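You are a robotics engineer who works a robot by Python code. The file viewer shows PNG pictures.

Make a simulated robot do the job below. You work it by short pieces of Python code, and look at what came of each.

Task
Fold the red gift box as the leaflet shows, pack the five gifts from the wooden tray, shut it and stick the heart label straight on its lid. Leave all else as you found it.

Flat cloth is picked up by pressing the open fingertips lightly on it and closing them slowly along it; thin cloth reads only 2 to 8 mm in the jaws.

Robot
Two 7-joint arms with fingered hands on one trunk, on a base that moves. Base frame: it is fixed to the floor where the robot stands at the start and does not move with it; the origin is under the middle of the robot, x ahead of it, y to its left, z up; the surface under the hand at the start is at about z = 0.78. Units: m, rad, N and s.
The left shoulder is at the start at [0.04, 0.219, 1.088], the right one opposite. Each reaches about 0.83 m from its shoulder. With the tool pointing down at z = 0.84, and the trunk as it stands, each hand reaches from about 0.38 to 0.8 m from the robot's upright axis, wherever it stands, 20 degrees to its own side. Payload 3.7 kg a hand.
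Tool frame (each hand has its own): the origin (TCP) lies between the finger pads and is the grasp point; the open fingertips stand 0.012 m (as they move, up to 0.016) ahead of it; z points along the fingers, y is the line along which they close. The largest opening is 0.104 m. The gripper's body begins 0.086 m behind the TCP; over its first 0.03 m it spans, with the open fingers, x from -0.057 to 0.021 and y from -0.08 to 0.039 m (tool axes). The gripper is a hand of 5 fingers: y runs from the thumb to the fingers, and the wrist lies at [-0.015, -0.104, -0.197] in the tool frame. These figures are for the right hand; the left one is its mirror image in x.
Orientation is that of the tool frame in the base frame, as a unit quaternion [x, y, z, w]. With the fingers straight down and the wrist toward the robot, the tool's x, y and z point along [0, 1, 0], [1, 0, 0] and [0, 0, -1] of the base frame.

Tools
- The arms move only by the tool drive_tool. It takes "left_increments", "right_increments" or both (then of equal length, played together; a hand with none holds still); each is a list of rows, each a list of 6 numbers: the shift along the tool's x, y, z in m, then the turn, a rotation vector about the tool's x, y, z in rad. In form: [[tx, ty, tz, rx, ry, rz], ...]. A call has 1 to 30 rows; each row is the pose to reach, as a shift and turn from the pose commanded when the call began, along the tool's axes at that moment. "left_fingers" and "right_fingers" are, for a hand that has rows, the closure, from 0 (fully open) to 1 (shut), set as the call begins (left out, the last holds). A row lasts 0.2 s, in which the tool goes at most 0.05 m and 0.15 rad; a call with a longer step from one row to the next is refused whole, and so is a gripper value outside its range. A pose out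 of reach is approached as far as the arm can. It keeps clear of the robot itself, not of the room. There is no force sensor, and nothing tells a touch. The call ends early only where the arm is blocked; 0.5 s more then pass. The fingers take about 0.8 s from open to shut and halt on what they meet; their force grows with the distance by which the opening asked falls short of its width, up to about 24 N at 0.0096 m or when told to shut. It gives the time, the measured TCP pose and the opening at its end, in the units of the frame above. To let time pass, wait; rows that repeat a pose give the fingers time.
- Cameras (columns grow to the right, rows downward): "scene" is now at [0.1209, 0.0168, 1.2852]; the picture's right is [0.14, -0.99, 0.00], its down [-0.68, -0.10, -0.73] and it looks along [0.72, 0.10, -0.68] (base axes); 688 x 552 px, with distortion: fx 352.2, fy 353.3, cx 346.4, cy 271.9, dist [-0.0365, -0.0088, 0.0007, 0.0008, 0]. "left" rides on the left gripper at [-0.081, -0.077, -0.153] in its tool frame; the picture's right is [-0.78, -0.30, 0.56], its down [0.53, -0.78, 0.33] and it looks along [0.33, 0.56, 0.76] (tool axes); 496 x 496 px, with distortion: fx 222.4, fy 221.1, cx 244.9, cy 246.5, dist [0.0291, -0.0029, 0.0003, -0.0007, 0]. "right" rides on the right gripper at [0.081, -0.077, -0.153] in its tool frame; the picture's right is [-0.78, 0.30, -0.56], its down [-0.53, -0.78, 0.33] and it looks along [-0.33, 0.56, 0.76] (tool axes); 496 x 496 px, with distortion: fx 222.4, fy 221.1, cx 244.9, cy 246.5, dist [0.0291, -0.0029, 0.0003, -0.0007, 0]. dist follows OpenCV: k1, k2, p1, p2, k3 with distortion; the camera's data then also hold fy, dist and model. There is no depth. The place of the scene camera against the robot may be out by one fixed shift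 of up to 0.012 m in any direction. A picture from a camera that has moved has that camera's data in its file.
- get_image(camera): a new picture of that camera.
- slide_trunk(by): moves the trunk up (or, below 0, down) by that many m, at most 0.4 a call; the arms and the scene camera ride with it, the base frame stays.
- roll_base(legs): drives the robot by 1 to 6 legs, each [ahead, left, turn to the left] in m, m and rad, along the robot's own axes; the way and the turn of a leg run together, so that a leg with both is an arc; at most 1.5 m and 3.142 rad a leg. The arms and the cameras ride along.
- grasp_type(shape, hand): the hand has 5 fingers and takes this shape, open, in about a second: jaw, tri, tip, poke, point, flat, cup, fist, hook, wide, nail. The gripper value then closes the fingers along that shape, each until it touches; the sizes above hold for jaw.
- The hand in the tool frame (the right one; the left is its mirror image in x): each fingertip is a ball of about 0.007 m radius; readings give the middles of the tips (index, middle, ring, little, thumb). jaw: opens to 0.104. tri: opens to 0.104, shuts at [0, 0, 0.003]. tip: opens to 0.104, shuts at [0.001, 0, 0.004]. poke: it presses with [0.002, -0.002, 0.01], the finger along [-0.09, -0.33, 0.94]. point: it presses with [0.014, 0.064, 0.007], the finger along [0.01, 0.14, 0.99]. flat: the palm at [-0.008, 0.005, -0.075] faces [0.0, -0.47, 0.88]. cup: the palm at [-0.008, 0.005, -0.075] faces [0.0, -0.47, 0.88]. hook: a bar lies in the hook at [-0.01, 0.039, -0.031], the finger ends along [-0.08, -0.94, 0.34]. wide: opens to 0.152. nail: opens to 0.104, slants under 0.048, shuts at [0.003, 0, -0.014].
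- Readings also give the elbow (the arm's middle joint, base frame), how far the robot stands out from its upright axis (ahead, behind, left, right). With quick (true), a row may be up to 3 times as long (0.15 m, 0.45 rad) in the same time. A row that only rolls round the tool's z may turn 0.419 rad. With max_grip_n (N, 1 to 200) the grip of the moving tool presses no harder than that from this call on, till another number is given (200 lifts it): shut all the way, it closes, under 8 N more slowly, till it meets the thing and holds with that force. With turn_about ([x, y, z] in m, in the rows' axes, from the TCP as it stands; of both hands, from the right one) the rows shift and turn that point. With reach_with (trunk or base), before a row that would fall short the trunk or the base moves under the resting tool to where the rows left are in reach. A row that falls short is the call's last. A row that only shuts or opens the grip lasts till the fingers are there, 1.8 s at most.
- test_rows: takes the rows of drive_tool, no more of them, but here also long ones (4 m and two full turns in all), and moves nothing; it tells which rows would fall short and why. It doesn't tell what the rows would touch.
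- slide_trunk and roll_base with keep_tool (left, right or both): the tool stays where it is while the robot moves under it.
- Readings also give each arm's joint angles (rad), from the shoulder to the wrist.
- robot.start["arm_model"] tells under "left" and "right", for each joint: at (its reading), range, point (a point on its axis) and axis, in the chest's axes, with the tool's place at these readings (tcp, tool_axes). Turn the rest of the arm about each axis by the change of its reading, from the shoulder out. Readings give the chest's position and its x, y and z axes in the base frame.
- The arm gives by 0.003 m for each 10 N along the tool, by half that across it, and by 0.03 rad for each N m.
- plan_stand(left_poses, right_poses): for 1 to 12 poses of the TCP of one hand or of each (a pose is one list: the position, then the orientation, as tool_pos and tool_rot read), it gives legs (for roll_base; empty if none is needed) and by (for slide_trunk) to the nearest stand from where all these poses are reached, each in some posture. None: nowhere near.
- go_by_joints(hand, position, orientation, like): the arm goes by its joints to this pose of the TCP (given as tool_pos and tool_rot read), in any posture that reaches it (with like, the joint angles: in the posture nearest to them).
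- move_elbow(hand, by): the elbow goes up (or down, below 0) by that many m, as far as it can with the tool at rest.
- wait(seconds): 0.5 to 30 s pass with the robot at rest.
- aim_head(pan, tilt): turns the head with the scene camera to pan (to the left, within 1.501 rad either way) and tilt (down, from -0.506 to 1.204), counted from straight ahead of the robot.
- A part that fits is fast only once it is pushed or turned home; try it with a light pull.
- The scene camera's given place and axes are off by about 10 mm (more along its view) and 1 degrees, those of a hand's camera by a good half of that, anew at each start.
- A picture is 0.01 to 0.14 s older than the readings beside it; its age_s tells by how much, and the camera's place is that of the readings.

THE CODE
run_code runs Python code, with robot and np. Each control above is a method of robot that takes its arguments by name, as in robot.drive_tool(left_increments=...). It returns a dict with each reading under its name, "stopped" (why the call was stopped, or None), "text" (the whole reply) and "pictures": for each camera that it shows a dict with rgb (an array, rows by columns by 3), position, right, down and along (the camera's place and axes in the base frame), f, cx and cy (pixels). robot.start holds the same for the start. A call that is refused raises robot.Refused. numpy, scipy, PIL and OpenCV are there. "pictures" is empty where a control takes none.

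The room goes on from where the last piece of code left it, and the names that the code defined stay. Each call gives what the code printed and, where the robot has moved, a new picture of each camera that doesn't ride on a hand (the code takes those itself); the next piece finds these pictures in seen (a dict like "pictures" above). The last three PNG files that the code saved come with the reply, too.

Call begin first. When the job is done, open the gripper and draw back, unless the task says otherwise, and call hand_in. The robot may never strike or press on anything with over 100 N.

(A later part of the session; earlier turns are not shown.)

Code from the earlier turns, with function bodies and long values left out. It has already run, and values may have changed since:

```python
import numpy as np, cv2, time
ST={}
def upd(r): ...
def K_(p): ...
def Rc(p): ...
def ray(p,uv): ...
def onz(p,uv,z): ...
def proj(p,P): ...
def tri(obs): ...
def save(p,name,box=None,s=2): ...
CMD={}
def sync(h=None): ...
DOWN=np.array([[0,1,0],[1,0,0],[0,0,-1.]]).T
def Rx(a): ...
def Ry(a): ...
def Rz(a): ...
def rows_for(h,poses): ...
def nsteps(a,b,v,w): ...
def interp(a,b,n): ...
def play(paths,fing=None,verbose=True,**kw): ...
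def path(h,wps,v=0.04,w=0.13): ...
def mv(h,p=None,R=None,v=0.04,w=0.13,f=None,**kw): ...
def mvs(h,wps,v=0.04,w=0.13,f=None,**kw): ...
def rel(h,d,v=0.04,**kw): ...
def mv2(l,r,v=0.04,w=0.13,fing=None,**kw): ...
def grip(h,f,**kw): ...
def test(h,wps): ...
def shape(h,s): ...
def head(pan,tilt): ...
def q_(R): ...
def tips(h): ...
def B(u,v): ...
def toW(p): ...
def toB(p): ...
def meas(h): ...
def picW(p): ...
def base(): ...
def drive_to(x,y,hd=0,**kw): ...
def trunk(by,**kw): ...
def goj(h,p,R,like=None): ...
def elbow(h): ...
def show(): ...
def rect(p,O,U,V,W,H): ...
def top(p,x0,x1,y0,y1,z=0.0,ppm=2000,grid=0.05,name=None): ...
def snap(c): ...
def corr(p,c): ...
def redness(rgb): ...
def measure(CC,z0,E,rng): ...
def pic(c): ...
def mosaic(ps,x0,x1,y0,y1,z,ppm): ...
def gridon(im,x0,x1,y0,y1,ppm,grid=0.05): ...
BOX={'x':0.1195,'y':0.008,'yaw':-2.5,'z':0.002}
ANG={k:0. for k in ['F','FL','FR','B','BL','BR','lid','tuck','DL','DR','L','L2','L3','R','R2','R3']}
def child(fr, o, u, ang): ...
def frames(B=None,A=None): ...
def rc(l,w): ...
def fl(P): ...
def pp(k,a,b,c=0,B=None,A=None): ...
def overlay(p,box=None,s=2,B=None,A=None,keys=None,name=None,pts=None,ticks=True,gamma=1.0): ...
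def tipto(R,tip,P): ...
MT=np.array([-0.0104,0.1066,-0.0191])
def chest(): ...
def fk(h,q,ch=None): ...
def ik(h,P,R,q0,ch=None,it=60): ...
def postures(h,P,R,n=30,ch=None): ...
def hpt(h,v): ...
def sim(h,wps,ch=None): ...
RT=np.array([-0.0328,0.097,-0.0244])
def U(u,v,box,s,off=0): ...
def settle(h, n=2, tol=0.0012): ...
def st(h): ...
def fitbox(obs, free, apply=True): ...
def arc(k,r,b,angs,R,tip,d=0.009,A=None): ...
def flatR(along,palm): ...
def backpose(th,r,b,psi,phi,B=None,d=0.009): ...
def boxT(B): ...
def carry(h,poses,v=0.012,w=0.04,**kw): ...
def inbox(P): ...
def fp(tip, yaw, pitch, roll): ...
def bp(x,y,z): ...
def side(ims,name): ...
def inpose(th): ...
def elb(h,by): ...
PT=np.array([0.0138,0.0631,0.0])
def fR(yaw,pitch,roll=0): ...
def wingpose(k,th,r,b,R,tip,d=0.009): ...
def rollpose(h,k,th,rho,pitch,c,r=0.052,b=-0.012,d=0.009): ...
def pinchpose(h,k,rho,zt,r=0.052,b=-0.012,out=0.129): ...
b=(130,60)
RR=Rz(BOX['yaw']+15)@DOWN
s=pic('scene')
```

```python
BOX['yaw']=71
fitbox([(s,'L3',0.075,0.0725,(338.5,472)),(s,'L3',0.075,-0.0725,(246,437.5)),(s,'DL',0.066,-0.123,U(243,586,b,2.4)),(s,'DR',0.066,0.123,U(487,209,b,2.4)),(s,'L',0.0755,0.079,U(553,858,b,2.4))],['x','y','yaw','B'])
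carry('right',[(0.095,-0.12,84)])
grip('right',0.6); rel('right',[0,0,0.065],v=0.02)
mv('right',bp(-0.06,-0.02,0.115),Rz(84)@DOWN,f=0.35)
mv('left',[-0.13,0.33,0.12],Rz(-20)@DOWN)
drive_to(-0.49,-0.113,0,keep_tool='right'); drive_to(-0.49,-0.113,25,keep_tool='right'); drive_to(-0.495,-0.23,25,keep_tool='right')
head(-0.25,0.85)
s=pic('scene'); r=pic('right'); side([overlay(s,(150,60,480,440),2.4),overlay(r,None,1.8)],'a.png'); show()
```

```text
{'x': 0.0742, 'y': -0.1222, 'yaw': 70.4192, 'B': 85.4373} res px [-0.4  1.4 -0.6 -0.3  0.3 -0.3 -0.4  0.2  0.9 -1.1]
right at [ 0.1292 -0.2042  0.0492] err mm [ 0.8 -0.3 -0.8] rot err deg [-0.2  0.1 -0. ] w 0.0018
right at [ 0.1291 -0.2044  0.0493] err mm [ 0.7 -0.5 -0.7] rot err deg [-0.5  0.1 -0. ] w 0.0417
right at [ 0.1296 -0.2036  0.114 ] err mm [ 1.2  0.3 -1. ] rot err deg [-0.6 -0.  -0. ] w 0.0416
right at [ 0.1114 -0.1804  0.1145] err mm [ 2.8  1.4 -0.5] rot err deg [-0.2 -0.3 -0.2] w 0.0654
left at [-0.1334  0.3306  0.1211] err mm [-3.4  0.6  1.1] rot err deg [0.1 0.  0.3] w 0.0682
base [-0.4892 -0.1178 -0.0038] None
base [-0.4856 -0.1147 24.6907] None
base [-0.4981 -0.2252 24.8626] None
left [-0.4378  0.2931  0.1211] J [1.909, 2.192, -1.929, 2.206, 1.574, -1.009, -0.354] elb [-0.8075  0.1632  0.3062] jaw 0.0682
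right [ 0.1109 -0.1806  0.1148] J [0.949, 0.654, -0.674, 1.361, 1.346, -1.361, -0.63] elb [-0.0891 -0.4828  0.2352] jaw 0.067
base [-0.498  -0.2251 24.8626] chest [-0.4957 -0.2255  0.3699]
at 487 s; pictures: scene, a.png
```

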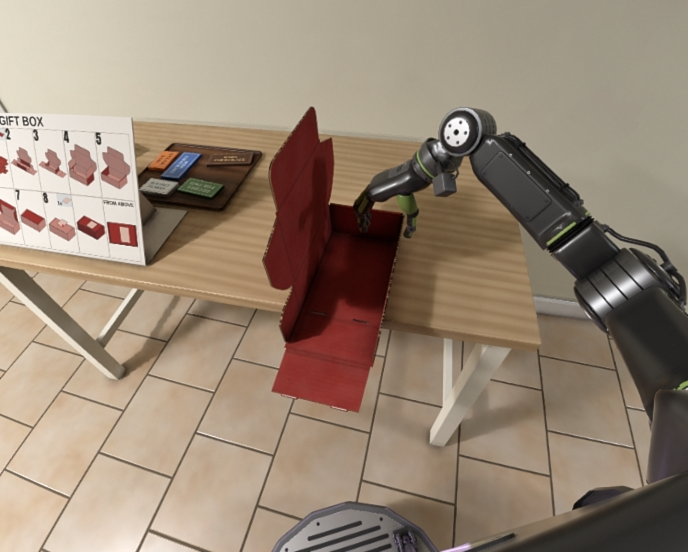

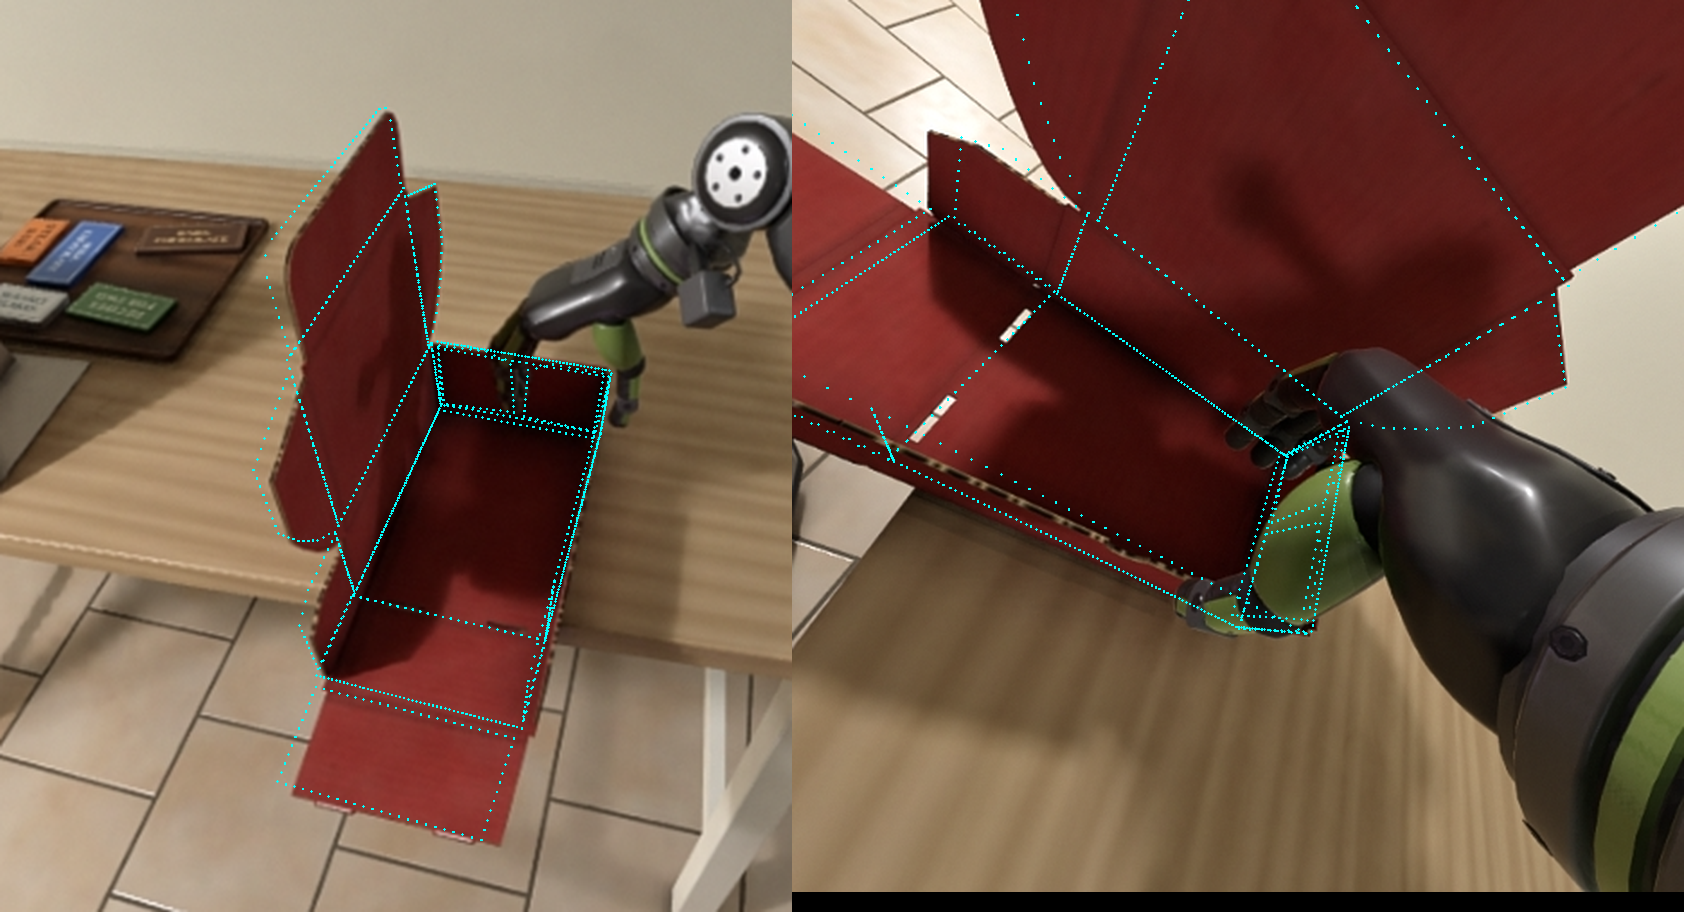

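```python
b=(150,60)
fitbox([(s,'L3',0.075,0.0725,U(500,846,b,2.4)),(s,'L3',0.075,-0.0725,U(292,795,b,2.4)),(s,'DL',0.066,-0.123,U(269,482,b,2.4)),(s,'DR',0.066,0.123,U(436,185,b,2.4)),(s,'L',0.0755,0.079,U(535,737,b,2.4)),(s,'R2',0.009,-0.0755,U(610,374,b,2.4)),(r,'BL',0.074,-0.06,U(928,131,(0,0),1.8,792)),(r,'F',(0.0745,-0.1),(0.0745,0.1),U(960,466,(0,0),1.8,792))],['x','y','yaw','B','lid','F'])
elb('right',0.08)
RR=Rz(BOX['yaw'])@DOWN
mv('right',bp(-0.012,-0.02,0.11),RR); settle('right')
mv('right',bp(-0.012,-0.02,0.022),v=0.02); mv('right',bp(-0.012,-0.02,0.008),v=0.008); st('right')
shape('left','point')
PTL=hpt('left',PT); y0=BOX['yaw']-90
def LR(dyaw,p): return Rz(y0+dyaw)@Ry(-p)@DOWN
p0=pp('BL',0.055,-0.035,-0.03)
w=[([-0.25,0.12,0.06],LR(-10,20)),(tipto(LR(2,30),PTL,p0+[-0.03,0.02,0.02]),LR(2,30)),(tipto(LR(2,30),PTL,p0),LR(2,30))]
a1=arc('BL',0.055,-0.035,[0,15,30,45,60,75,90],LR(2,30),PTL)+arc('BL',0.055,-0.035,[105,120,130,137],LR(12,30),PTL)
elb('left',-0.1); sim('left',w+a1[::3]); print(test('left',w+a1)[:300])
s=pic('scene'); r=pic('right'); side([overlay(s,(200,150,450,440),2.8),overlay(r,None,1.6)],'a.png')
```

```text
{'x': 0.0891, 'y': -0.125, 'yaw': 85.6632, 'B': 87.9269, 'lid': -2.5482, 'F': 90.477} res px [ 0.1  1.8 -0.2  0.9 -0.   0.8 -0.2  1.7  0.5 -0.5 -1.8  2.2  1.1  2.1 -0. ]
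right J [1.274, 0.819, -1.285, 1.36, 1.71, -1.044, -0.618] [-0.0738 -0.5134  0.3112] None
right at [ 0.1076 -0.1396  0.1088] err mm [-0.5 -1.2 -1.2] rot err deg [0.1 0.1 0.1] w 0.067
right at [ 0.107  -0.1367  0.0204] err mm [-1.1  1.7 -1.6] rot err deg [-0.4 -0.2 -0. ] w 0.067
right at [ 0.107  -0.1361  0.0139] err mm [-1.1  2.3  5.9] rot err deg [ 0.3 -0.4 -0. ] w 0.0663
  right err [-1.1  2.3  5.9] [ 0.3 -0.4 -0. ] tips z [10.1 10.7 13.9 27.  10.6]
left J [2.424, 2.356, -2.103, 2.206, 1.419, -1.4, -0.386] [-0.7719  0.1457  0.2047] None
err 0.000 q [ 1.67  1.42 -2.38  2.31 -0.22 -0.29  1.46] elb [-0.63  0.3   0.36] wr [-0.407  0.175  0.21 ] cam [-0.391  0.072  0.177]
err 0.000 q [ 1.2   0.87 -2.09  2.2  -0.54 -0.99  1.86] elb [-0.47  0.28  0.28] wr [-0.346  0.056  0.143] cam [-0.304 -0.042  0.118]
err 0.000 q [ 1.16  0.74 -2.06  2.08 -0.5  -1.    1.88] elb [-0.43  0.26  0.26] wr [-0.316  0.036  0.123] cam [-0.274 -0.062  0.098]
err 0.000 q [ 1.14  0.69 -2.06  2.09 -0.48 -1.07  1.85] elb [-0.42  0.26  0.26] wr [-0.317  0.015  0.124] cam [-0.275 -0.083  0.099]
err 0.000 q [ 1.11  0.56 -2.03  2.08 -0.43 -1.18  1.81] elb [-0.39  0.23  0.24] wr [-0.311 -0.027  0.125] cam [-0.269 -0.125  0.101]
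err 0.000 q [ 1.12  0.44 -1.99  1.98 -0.35 -1.17  1.79] elb [-0.36  0.21  0.24] wr [-0.276 -0.052  0.126] cam [-0.234 -0.15   0.101]
err 0.000 q [ 1.09  0.29 -1.91  1.84 -0.25 -1.32  1.79] elb [-0.34  0.17  0.22] wr [-0.241 -0.091  0.126] cam [-0.183 -0.18   0.101]
every row is in reach
left fingertips at the last pose, as now bent (base frame): [[0.529, -0.324, 0.818], [0.44, -0.345, 0.833], [0.428, -0.334, 0.836], [0.42, -0.324, 0.84], [0.495, -0.347, 0.826]]
at 496 s; pictures: scene, a.png
```

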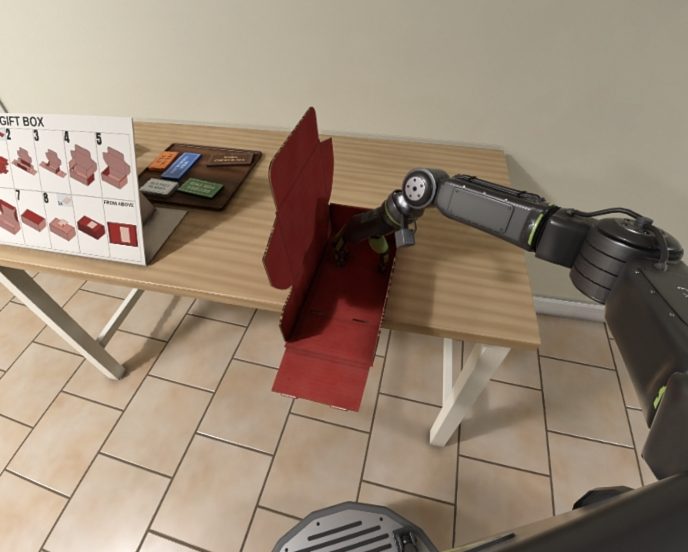

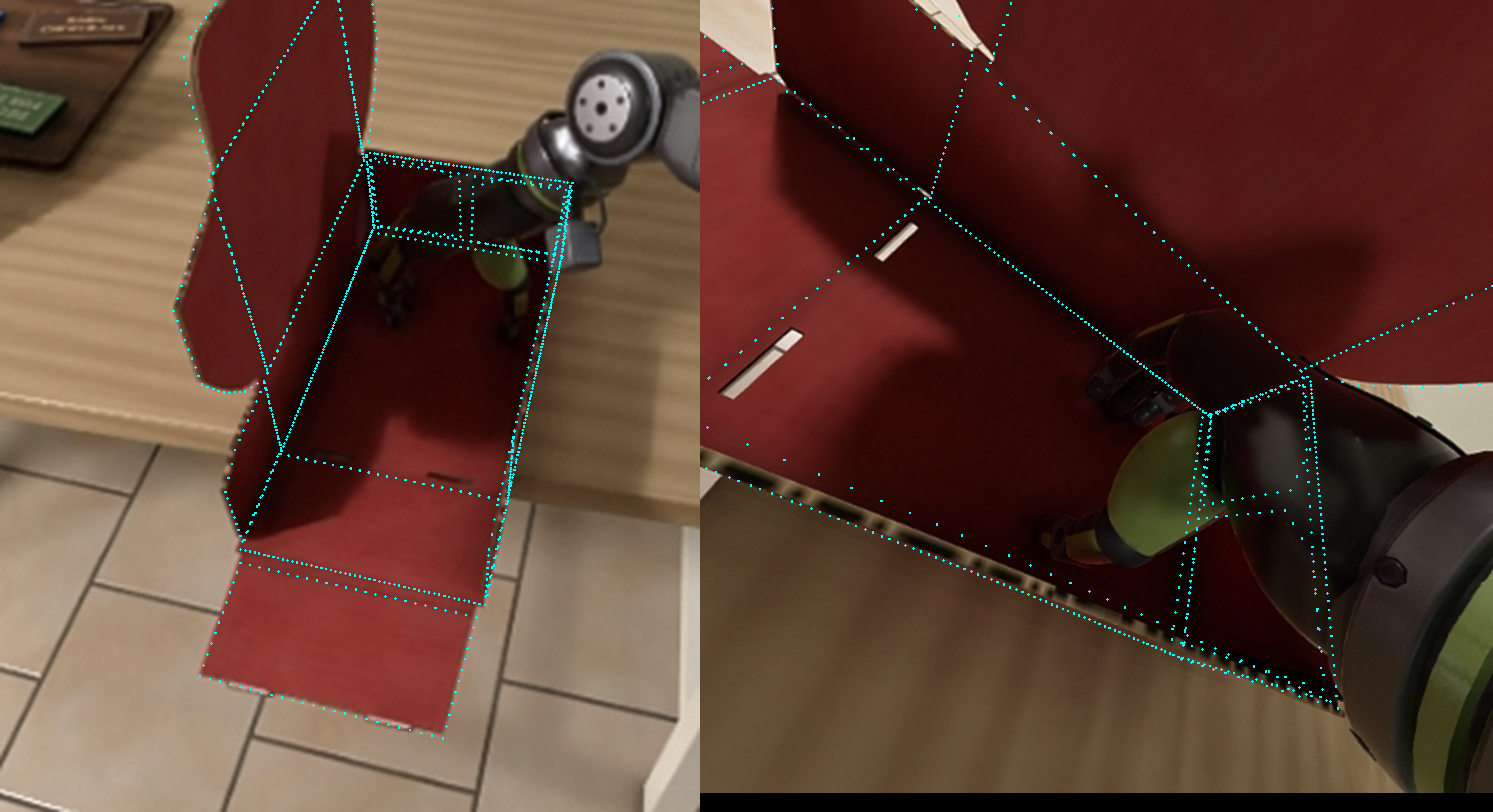

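```python
ANG['F']=89
mvs('left',w); settle('left'); print(tips('left')[0],p0)
mvs('left',a1,v=0.008); s1=pic('scene')
mvs('left',arc('BL',0.055,-0.035,[110,90,70],LR(2,30),PTL),v=0.012); s2=pic('scene'); r2=pic('right')
ANG['BL']=92
side([overlay(s1,(220,200,420,400),2.8,A={'BL':137}),overlay(s2,(220,200,420,400),2.8),overlay(r2,(0,0,260,330),2.4,gamma=0.6)],'a.png'); show()
```

```text
left at [-0.1281  0.0139  0.0023] err mm [-0.9  0.5 -2. ] rot err deg [-0.   0.1 -0.2] w 0.0
[-0.074  -0.0042  0.0361] [-0.0731 -0.0026  0.0359]
left at [-0.0465 -0.0774  0.0066] err mm [-0.6 -0.6 -0.4] rot err deg [0.1 0.  0.1] w 0.0
left at [-0.1069 -0.0683  0.0079] err mm [-1.4 -1.3  0.7] rot err deg [ 0.3 -0.1 -0.1] w 0.0
left [-0.1069 -0.0683  0.0079] J [1.082, 0.492, -1.972, 2.04, -0.386, -1.192, 1.751] elb [-0.3812  0.2156  0.2274] point 0.0
right [ 0.1087 -0.1353  0.015 ] J [1.15, 0.642, -1.347, 1.164, 1.698, -0.873, -0.74] elb [-0.0677 -0.4634  0.2688] jaw 0.0685
base [-0.498  -0.2251 24.8626] chest [-0.4946 -0.2261  0.3712]
at 509 s; pictures: scene, a.png
```

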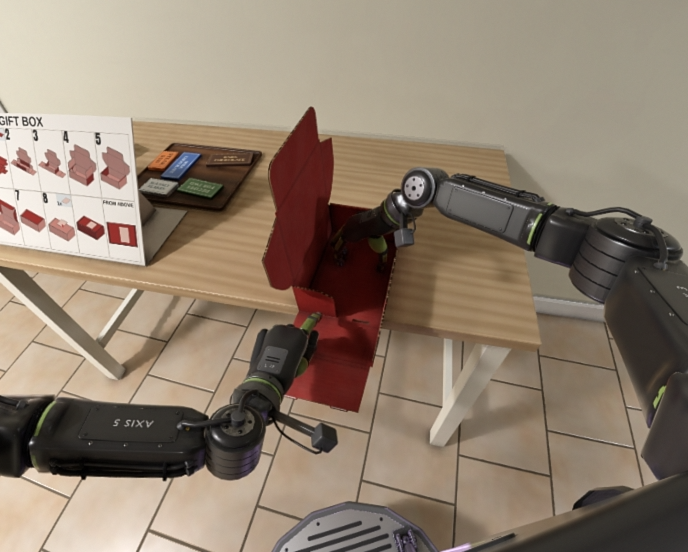

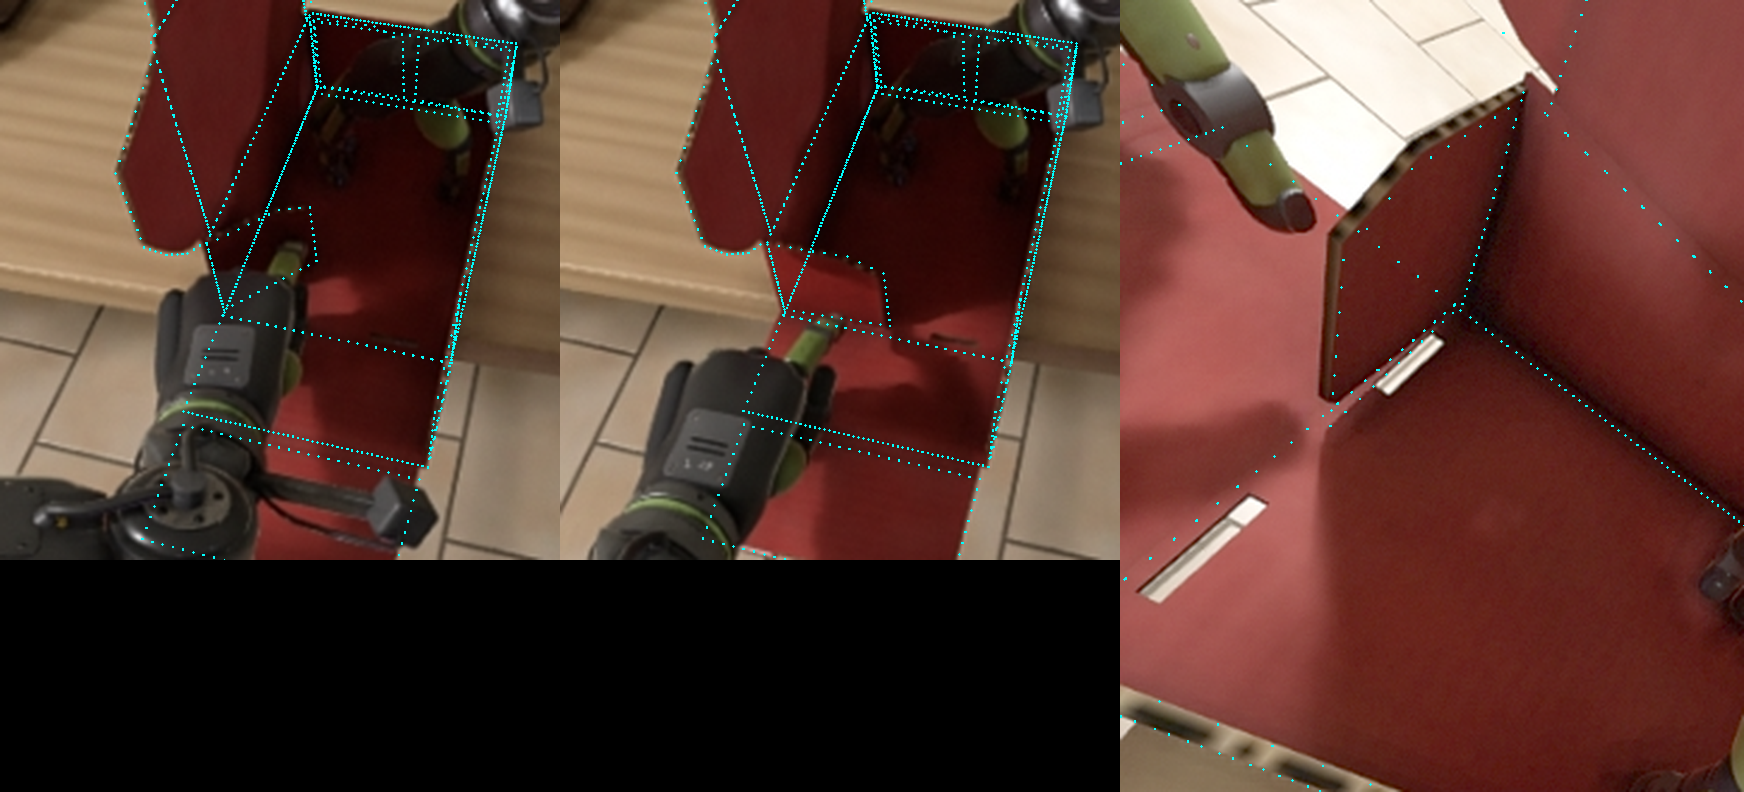

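```python
p0=pp('FL',0.055,0.035,-0.028); R3=LR(-2,30)
w=[(tipto(R3,PTL,bp(0.0,0.22,0.045)),R3),(tipto(R3,PTL,bp(-0.10,0.225,0.045)),R3),(tipto(R3,PTL,p0),R3)]
a1=arc('FL',0.055,0.035,[0,15,30,45,60,75,90],R3,PTL)+arc('FL',0.055,0.035,[105,120,130,138],LR(6,33),PTL)
t=test('left',w+a1); print(t[:300])
if t.startswith('every'):
    mvs('left',w,v=0.025); settle('left'); print(tips('left')[0],p0)
    mvs('left',a1,v=0.008); s1=pic('scene')
    mvs('left',arc('FL',0.055,0.035,[110,90,70,55],R3,PTL),v=0.012); s2=pic('scene'); r2=pic('right')
    ANG['FL']=91
    side([overlay(s1,(220,200,420,400),2.8,A={'FL':137}),overlay(s2,(220,200,420,400),2.8),overlay(r2,(0,0,260,330),2.4,gamma=0.6)],'a.png'); show()
```

```text
every row is in reach
left fingertips at the last pose, as now bent (base frame): [[0.549, -0.393, 0.818], [0.457, -0.405, 0.828], [0.447, -0.393, 0.831], [0.44, -0.382, 0.834], [0.512, -0.412, 0.823]]
left at [-0.1412 -0.2017  0.0054] err mm [ 1.1 -2.6  0.4] rot err deg [ 0.3 -0.1  0.2] w 0.0
[-0.0889 -0.2159  0.0366] [-0.0895 -0.2188  0.0365]
left at [-0.0488 -0.1392  0.0022] err mm [-0.9  2.9 -1.2] rot err deg [-0.3 -0.3  0.4] w 0.0
left at [-0.1208 -0.1309  0.0052] err mm [ 0.4  1.7 -0.9] rot err deg [-0.5 -0.2  0.3] w 0.096
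left [-0.1208 -0.1309  0.0052] J [0.993, 0.375, -1.944, 2.035, -0.41, -1.248, 1.681] elb [-0.3678  0.183   0.1982] point 0.096
right [ 0.1089 -0.1363  0.0149] J [1.148, 0.644, -1.347, 1.164, 1.7, -0.873, -0.74] elb [-0.0682 -0.465   0.2655] jaw 0.0676
base [-0.498  -0.2251 24.8626] chest [-0.4936 -0.2264  0.3705]
at 520 s; pictures: scene, a.png
```

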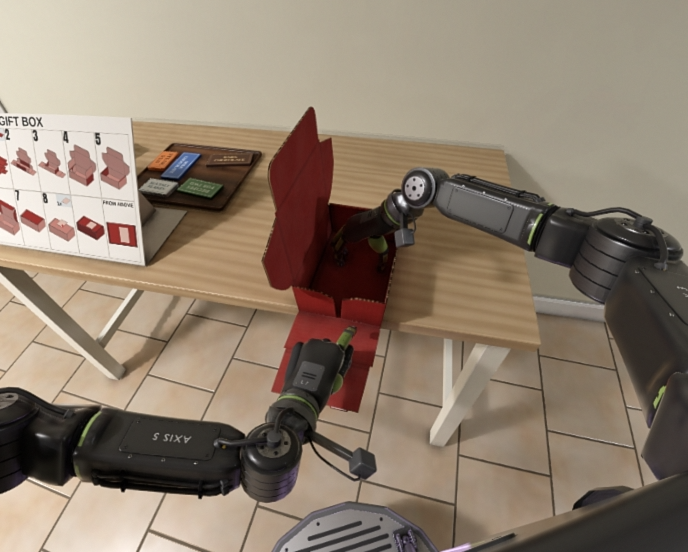

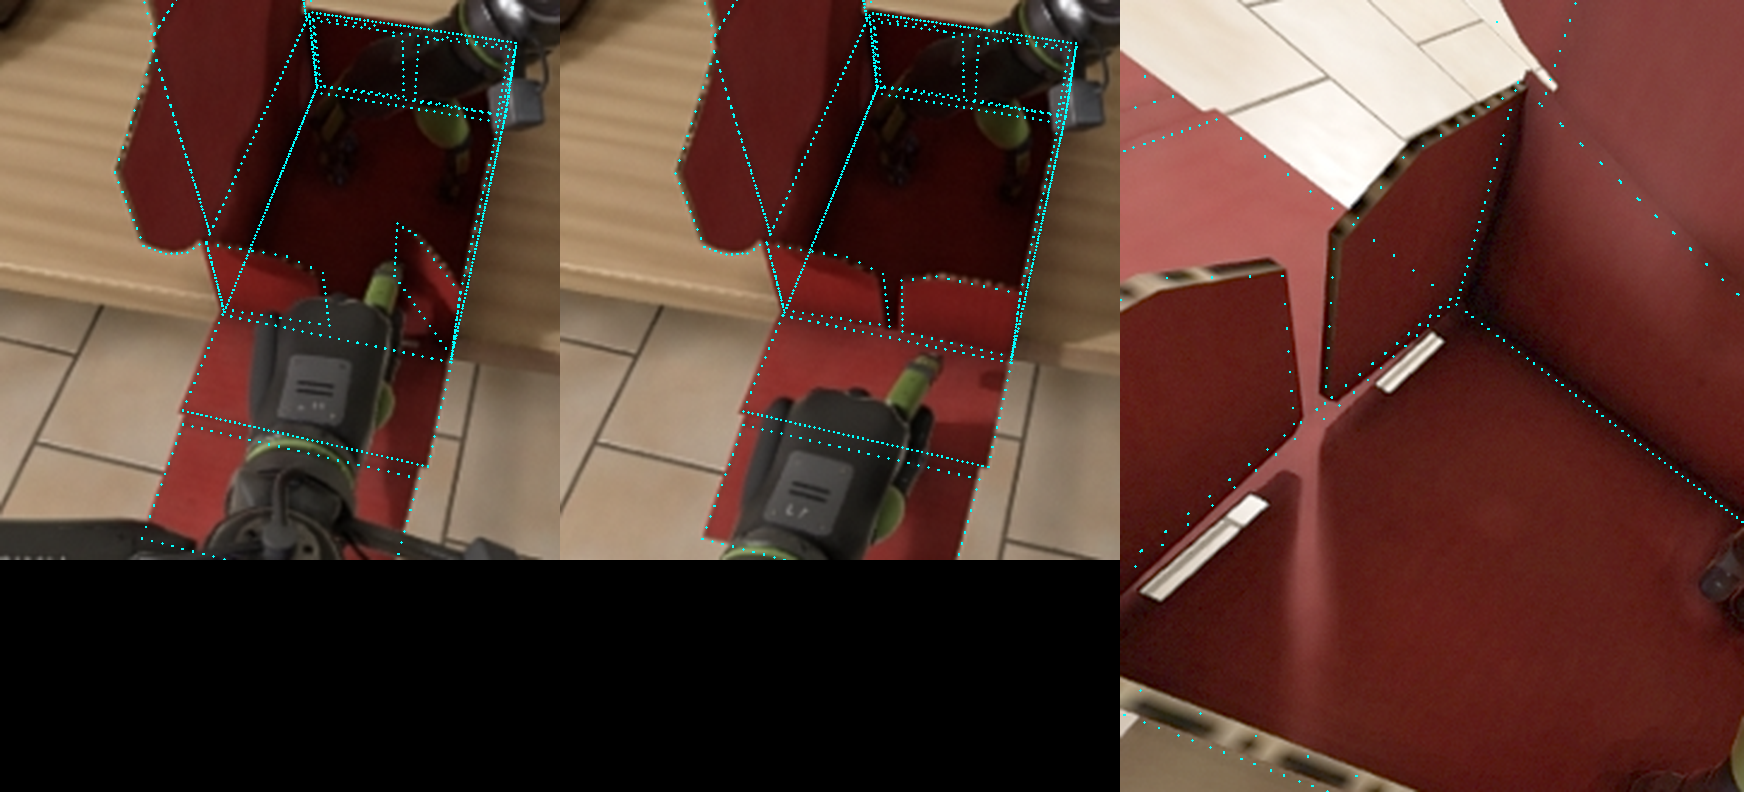

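```python
mvs('left',[(tipto(R3,PTL,bp(0.0,0.2,0.06)),R3),([-0.18,0.094,0.04],Rz(-20)@Ry(-30)@DOWN)])
shape('left','flat')
MTL=hpt('left',MT);RTL=hpt('left',RT)
def fpl(tip,yaw,pitch,roll=0): Rr=fR(yaw,pitch,-roll); return tipto(Rr,MTL,tip),Rr
w=[fpl([-0.10,0.084,0.0],-45,-5),fpl([-0.11,0.044,-0.035],-48,8),wingpose('L',0,0.06,0.005,fR(-48,12),RTL,0.03)]
a1=[wingpose('L',th,0.058,0.005,fR(-48,pt),RTL) for th,pt in [(0,12),(15,6),(30,0),(45,-6),(60,-10),(75,-12)]]
sim('left',w+a1[::3]); t=test('left',w+a1); print(t[:300])
if t.startswith('every'):
    mvs('left',w,v=0.03); settle('left')
    mvs('left',a1,v=0.008,w=0.05); st('right'); s2=pic('scene'); r2=pic('right')
    side([overlay(s2,(220,180,420,400),2.8,A={'L':75}),overlay(r2,(0,0,260,330),2.2,A={'L':75},gamma=0.6)],'a.png'); show()
```

```text
left at [-0.182   0.0973  0.0348] err mm [-2.   3.3 -5.2] rot err deg [-0.6  0.   0.3] w 0.096
err 0.068 q [ 1.35  0.81 -2.52  1.59 -1.87 -0.7   2.95] elb [-0.44  0.28  0.31] wr [-0.328  0.216  0.044] cam [-0.325  0.18   0.014]
err 0.073 q [ 1.11  0.62 -2.52  1.32 -1.88 -1.05  2.95] elb [-0.41  0.24  0.24] wr [-0.336  0.191 -0.039] cam [-0.328  0.149 -0.073]
err 0.058 q [ 1.03  0.28 -2.52  1.26 -1.72 -1.07  2.95] elb [-0.35  0.17  0.2 ] wr [-0.285  0.06  -0.065] cam [-0.315 -0.036 -0.077]
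err 0.004 q [ 1.09  0.3  -2.52  1.33 -1.72 -1.05  2.95] elb [-0.35  0.18  0.22] wr [-0.279  0.063 -0.047] cam [-0.313 -0.036 -0.056]
err 0.000 q [ 1.43  0.44 -2.5   1.78 -1.43 -0.61  2.73] elb [-0.34  0.22  0.31] wr [-0.266  0.066  0.078] cam [-0.306 -0.033  0.055]
every row is in reach
left fingertips at the last pose, as now bent (base frame): [[0.459, -0.415, 0.832], [0.477, -0.398, 0.824], [0.478, -0.375, 0.824], [0.467, -0.342, 0.824], [0.405, -0.42, 0.839]]
left at [-0.1424 -0.1051 -0.1174] err mm [0.8 0.4 0.3] rot err deg [-0.2 -0.1  0.3] w 0.096
left at [-0.1304 -0.0857 -0.009 ] err mm [-1.5 -1.7 -0.7] rot err deg [ 0.   0.3 -0.5] w 0.096
  right err [0.7 2.2 7. ] [ 0.4 -0.4 -0. ] tips z [11.2 10.5 15.1 28.2 11.4]
left [-0.1304 -0.0857 -0.009 ] J [1.229, 0.642, -1.991, 1.833, -0.707, -0.084, 1.845] elb [-0.4016  0.2513  0.2732] flat 0.096
right [ 0.1089 -0.1363  0.015 ] J [1.15, 0.646, -1.347, 1.168, 1.698, -0.873, -0.738] elb [-0.0695 -0.4646  0.2625] jaw 0.0682
base [-0.498  -0.2251 24.8626] chest [-0.4948 -0.2267  0.3697]
at 533 s; pictures: scene, a.png
```

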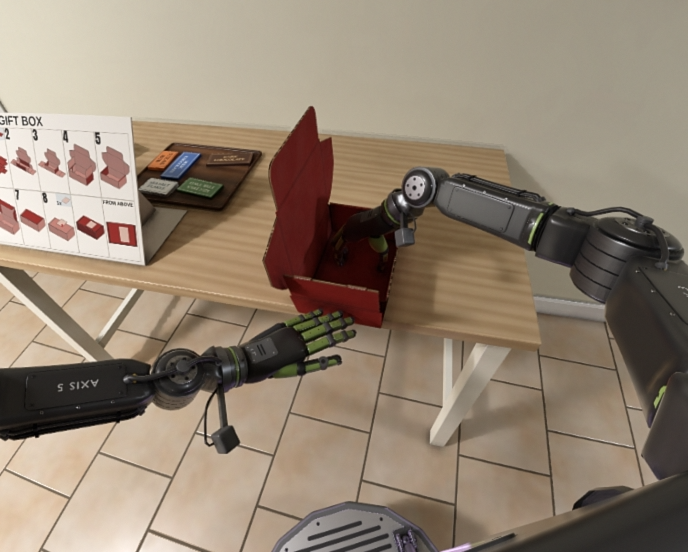

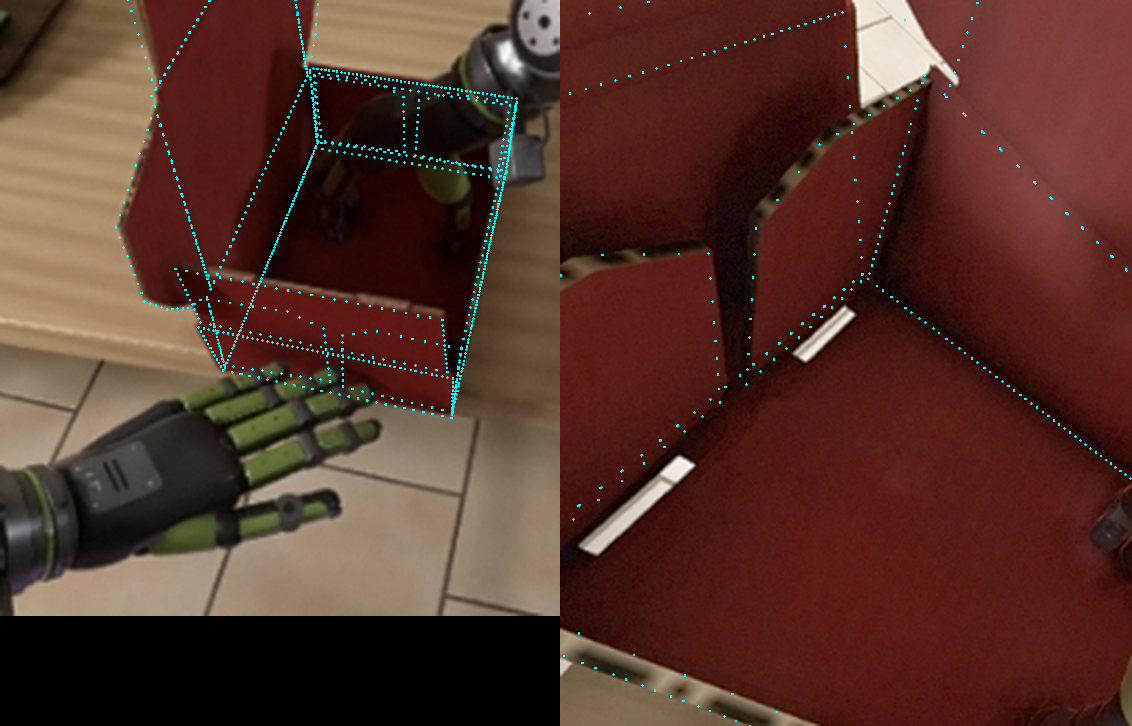

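```python
mvs('left',[wingpose('L',th,0.058,0.005,fR(-48,-12),RTL,0.0095) for th in (84,90)],v=0.005)
mvs('left',[wingpose('L',th,0.058,0.005,fR(-48,pt),RTL) for th,pt in [(75,-12),(60,-10),(45,-6)]],v=0.012)
mvs('left',[fpl([-0.136,-0.016,0.03],-40,-10),fpl([-0.166,0.024,0.06],-25,-15)],v=0.03)
shape('left','jaw'); grip('left',0.3,max_grip_n=200)
w=[rollpose('left','L',45,0,62,0.3,d=0.035)]
a1=[rollpose('left','L',th,0,p,0.3) for th,p in [(50,62),(65,55),(80,50),(90,48)]]
a2=[rollpose('left','L',90,rho,p,0.3) for rho,p in [(15,46),(30,44),(45,41),(60,38),(75,35),(90,32)]]
print([np.round(inbox(P+R@hpt('left',[-0.011,0.043,0.004])),3) for P,R in a2[-1:]])
t=test('left',w+a1+a2); print(t[:300])
if t.startswith('every'):
    mvs('left',w,v=0.03); settle('left'); mvs('left',a1,v=0.01,w=0.06); st('right')
    mvs('left',a2,v=0.006,w=0.05); st('right'); s1=pic('scene'); r1=pic('right'); l1=pic('left')
    A={'L':90,'L2':45,'L3':45}; ks=['L','L2','L3','F']
    side([overlay(s1,(220,180,420,400),3,A=A,keys=ks),overlay(l1,(166,160,416,440),2.6,A=A,keys=ks,gamma=0.7),overlay(r1,(0,0,350,400),1.8,A=A,keys=ks,gamma=0.7)],'a.png'); show()
```

```text
left at [-0.1155 -0.0859 -0.0059] err mm [-0.8 -0.8 -1.9] rot err deg [-0.2  0.2 -0.5] w 0.096
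left at [-0.1484 -0.0867 -0.0365] err mm [-0.7  0.8 -1.4] rot err deg [ 0.1  0.2 -0.1] w 0.096
left at [-0.2532  0.054   0.0009] err mm [-0.3  0.9 -0.4] rot err deg [-0.   0.2 -0.2] w 0.096
left at [-0.2532  0.0537  0.0001] err mm [-0.3  0.7 -1.2] rot err deg [ 0.1  0.3 -0.5] w 0.0759
[array([-0.012,  0.061,  0.091])]
every row is in reach
left fingertips at the last pose, as now bent (base frame): [[0.568, -0.382, 0.871], [0.564, -0.365, 0.871], [0.558, -0.35, 0.875], [0.548, -0.337, 0.886], [0.495, -0.396, 0.825]]
left at [-0.1773 -0.1275  0.035 ] err mm [-1.6  0.4 -2.1] rot err deg [ 0.2  0.6 -0.3] w 0.0761
left at [-0.0733 -0.1347  0.1124] err mm [-1.4  1.2  3.7] rot err deg [ 0.2 -0.5  0.1] w 0.0757
  right err [0.8 2.  6.6] [ 0.4 -0.5 -0.1] tips z [11.  10.1 14.7 27.9 11.8]
left at [-0.0112 -0.1394  0.0759] err mm [0.4 1.  2.8] rot err deg [ 0.2 -0.5  0.7] w 0.0754
  right err [1.  1.8 6.3] [ 0.2 -0.5 -0.3] tips z [10.1  9.7 14.3 27.5 11.6]
left [-0.0112 -0.1394  0.0759] J [0.867, 0.232, -1.457, 1.826, -0.215, -1.1, 1.253] elb [-0.3568  0.1391  0.1701] jaw 0.0754
right [ 0.1091 -0.1367  0.0143] J [1.148, 0.644, -1.347, 1.164, 1.698, -0.869, -0.738] elb [-0.071  -0.4642  0.2701] jaw 0.0691
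base [-0.498  -0.2251 24.8626] chest [-0.4945 -0.2268  0.3721]
at 551 s; pictures: scene, a.png
```

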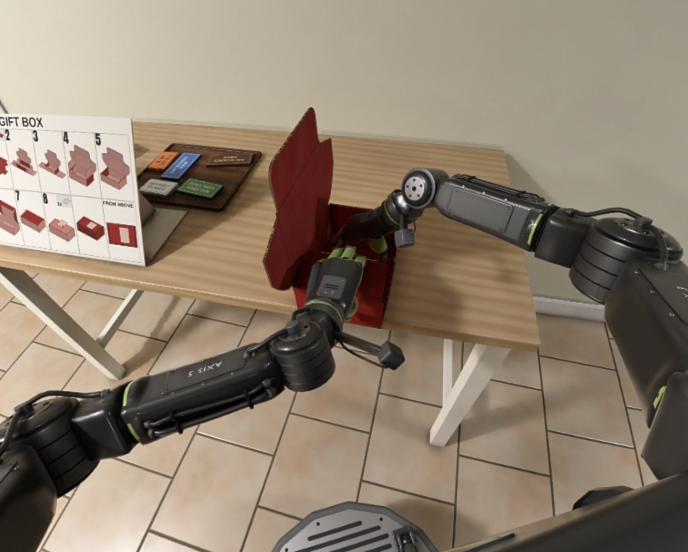

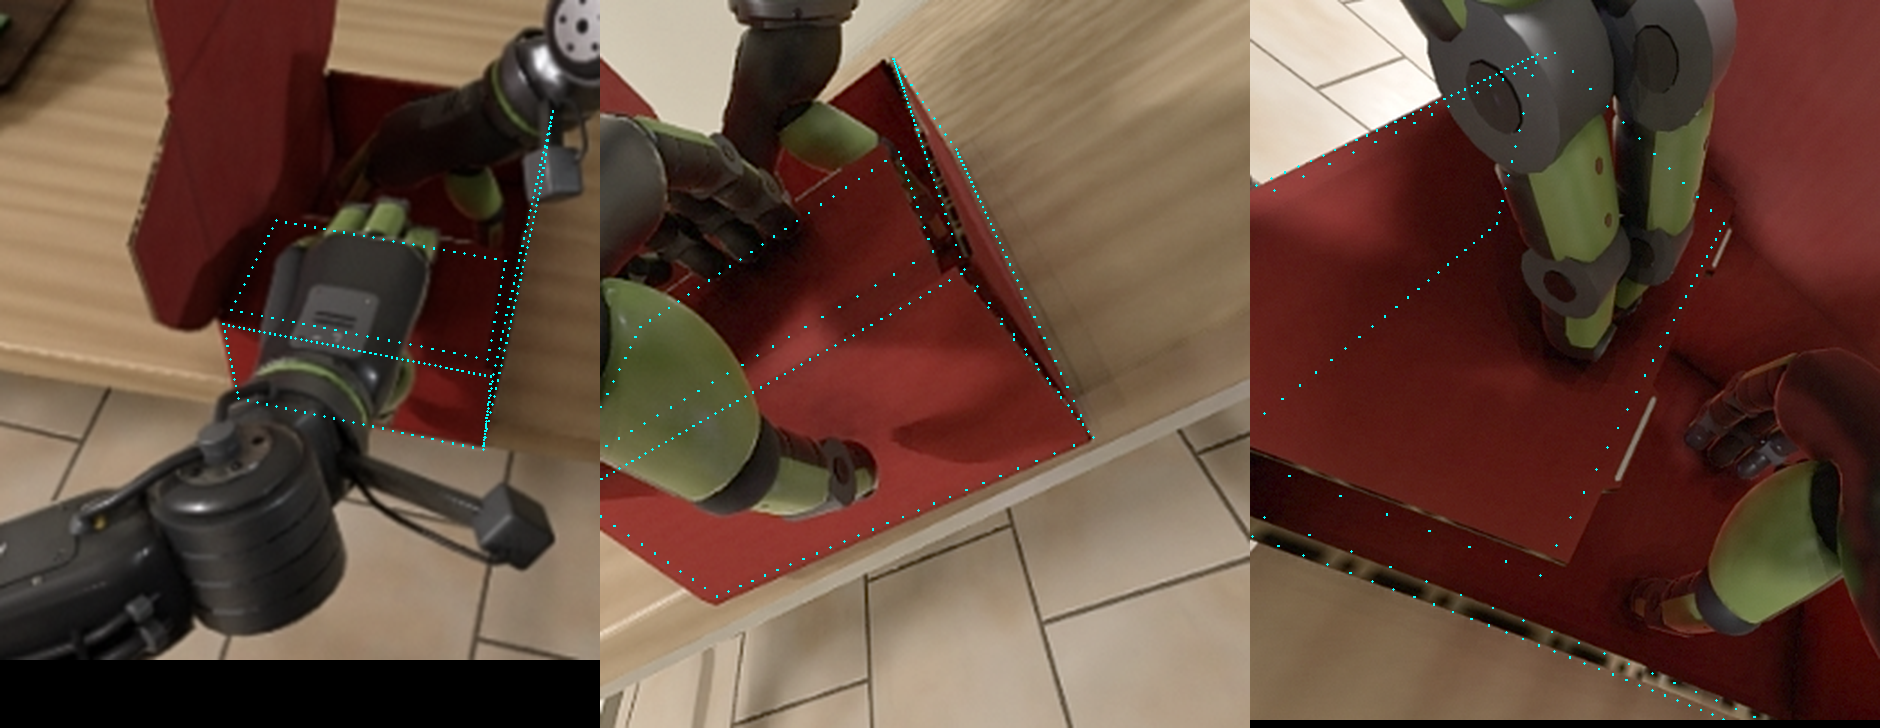

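```python
for rho,zt in [(102,0.046),(114,0.043),(126,0.04),(138,0.036),(150,0.031),(159,0.028)]:
    (P,R),c,pt=pinchpose('left','L',rho,zt)
    mv('left',P-[0,0,0.001],R,v=0.005,w=0.05,f=c,verbose=False); st('left'); print(rho,round(c,2),ST['left_grip_width'])
z159=CMD['left'][0][2]
(P,R),c,pt=pinchpose('left','L',170,0.026); P[2]=z159+0.002; mv('left',P,R,v=0.004,f=0.8,verbose=False); st('left'); print(ST['left_grip_width'])
(P,R),c,pt=pinchpose('left','L',179,0.024); P[2]=z159+0.004; mv('left',P,R,v=0.004,f=1.0,verbose=False); st('left'); print(ST['left_grip_width'])
for i in range(6):
    if ST['left_grip_width']<0.012 or tips('right')[:2,2].min()>0.014: break
    rel('left',[0,0,0.002],verbose=False); st('left'); st('right'); print(ST['left_grip_width'])
r1=pic('right'); l1=pic('left'); A={'L':90,'L2':90,'L3':90}
side([overlay(l1,(166,160,416,440),2.6,A=A,keys=ks,gamma=0.7),overlay(r1,(0,50,250,350),2.5,A=A,keys=['L3'],gamma=0.55)],'a.png'); print(ST['left_fingertips'])
```

```text
left err [-1.3 -0.1  3. ] [-0.1 -0.3  0.2] tips z [82.5 82.9 87.2 98.5 50.2]
102 0.38 0.0622
  left err [ 0.7 -0.3  3.4] [ 0.2 -0.3  0.2] tips z [71.1 71.4 76.1 88.1 46. ]
114 0.43 0.0593
  left err [-0.6  1.2  4.3] [-0.2 -0.3  0.2] tips z [61.4 62.  63.9 76.2 44.9]
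126 0.48 0.0496
  left err [-0.8 -0.6  4.7] [ 0.2 -0.4  0.5] tips z [52.  52.2 55.4 67.5 40.5]
138 0.55 0.0445
  left err [-0.1 -0.4  3.8] [ 0.1 -0.2  0.5] tips z [41.4 41.9 46.1 58.  34.3]
150 0.63 0.0362
  left err [-0.2 -0.2  4.1] [ 0.3 -0.2  0.4] tips z [36.9 36.9 41.2 53.1 33.3]
159 0.69 0.0301
  left err [ 0.3 -0.2  2.9] [ 0.2 -0.3  0.4] tips z [36.  37.1 40.5 52.2 35.5]
0.0229
  left err [1.3 1.6 2.9] [-0.  -0.6  0.4] tips z [37.8 38.8 42.4 54.  37.2]
0.0188
  left err [0.1 1.7 0.8] [ 0.1 -0.6  0.4] tips z [37.3 38.7 41.9 53.7 37.2]
  right err [0.5 2.3 6.3] [ 0.7 -0.4  0.2] tips z [10.1 10.  14.6 27.7 12.2]
0.018
  left err [ 0.   1.4 -0.1] [ 0.2 -0.5  0.3] tips z [38.4 38.7 43.4 54.9 39.2]
  right err [-0.4  3.4  8.5] [ 0.3 -0.2 -0. ] tips z [12.  11.9 16.4 29.5 13.2]
0.0177
  left err [-0.3  0.7 -0.7] [ 0.2 -0.5  0.4] tips z [39.9 40.5 45.6 56.8 40.6]
  right err [-0.4  3.1  8.7] [ 0.4 -0.2 -0. ] tips z [13.2 12.1 16.7 29.7 14.1]
0.0148
  left err [-0.1  1.9 -0.7] [ 0.1 -0.2  0.3] tips z [41.9 43.6 47.1 58.7 42.7]
  right err [-0.7  1.7  8.5] [ 0.1 -0.  -0.1] tips z [12.8 11.7 16.2 29.2 13.6]
0.0144
  left err [-0.8  1.  -0.2] [ 0.1 -0.2  0.3] tips z [44.4 46.1 49.6 61.2 45.2]
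  right err [ 0.3  2.4 10.5] [ 0.1 -0.  -0.3] tips z [14.8 14.6 18.2 31.2 15.6]
0.014
[[-0.0073, 0.0155, 0.0043], [0.011, 0.0149, 0.0026], [0.0276, 0.0153, -0.0009], [0.0433, 0.013, -0.0126], [-0.0006, -0.0119, 0.0018]]
at 562 s; pictures: scene, a.png
```

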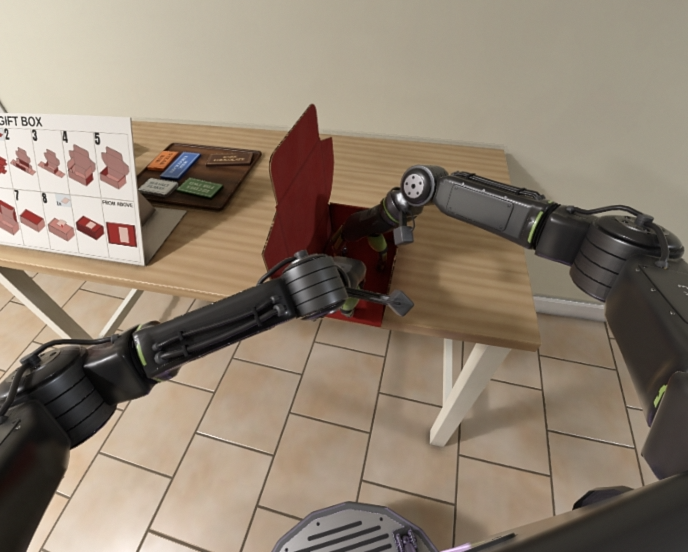

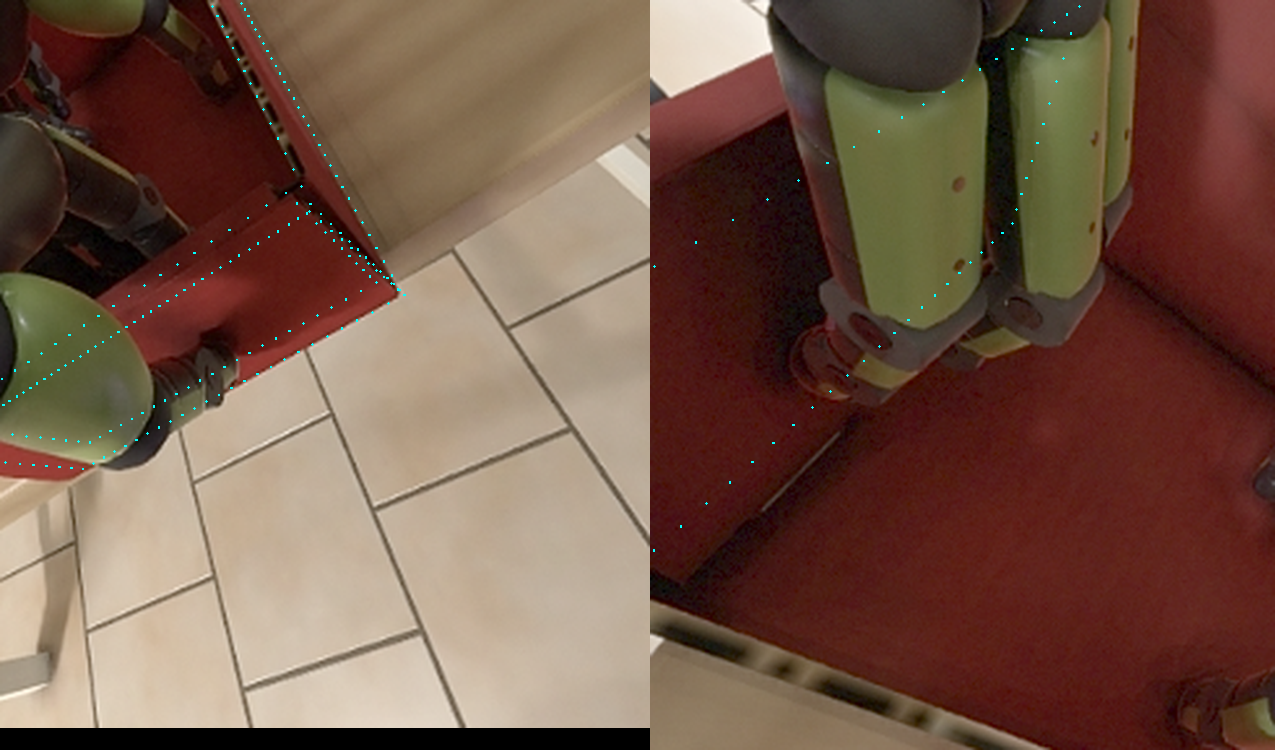

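```python
for i in range(4):
    rel('left',[0,0,-0.0025],verbose=False); st('left'); st('right'); print(ST['left_grip_width'])
r1=pic('right'); l1=pic('left')
side([overlay(l1,(166,160,416,440),2.6,A=A,keys=ks,gamma=0.7),overlay(r1,(0,50,250,350),2.5,A=A,keys=['L3'],gamma=0.55)],'a.png'); print(ST['left_fingertips'])
```

```text
left err [-1.   1.3  1.4] [ 0.2 -0.3  0.3] tips z [43.8 44.5 48.7 61.1 43.8]
  right err [0.1 2.4 9.8] [ 0.4 -0.3 -0.3] tips z [14.3 13.8 17.8 30.9 14.7]
0.0115
  left err [0.3 0.8 0.6] [ 0.1 -0.4  0.3] tips z [40.3 43.  45.4 57.5 40.5]
  right err [0.3 1.8 9.5] [ 0.1 -0.2 -0.3] tips z [13.1 13.2 17.3 30.3 14.3]
0.0107
  left err [-1.1  0.3  2.3] [ 0.2 -0.3  0.3] tips z [39.2 41.3 44.6 56.8 39.7]
  right err [2.8 2.4 7. ] [ 0.3 -0.4 -0.3] tips z [11.6 11.1 15.  28.1 11.9]
0.0079
  left err [-0.9  1.2  1.8] [ 0.1 -0.4  0.3] tips z [36.3 38.3 41.6 53.7 36.7]
  right err [3.  2.5 6.6] [ 0.5 -0.6 -0.1] tips z [10.9 11.3 14.8 28.  11.3]
0.0077
[[-0.0082, 0.0085, 0.004], [0.0107, 0.009, 0.002], [0.0269, 0.0137, -0.0009], [0.0421, 0.0116, -0.0132], [-0.0012, -0.0094, 0.0024]]
at 565 s; pictures: scene, a.png
```

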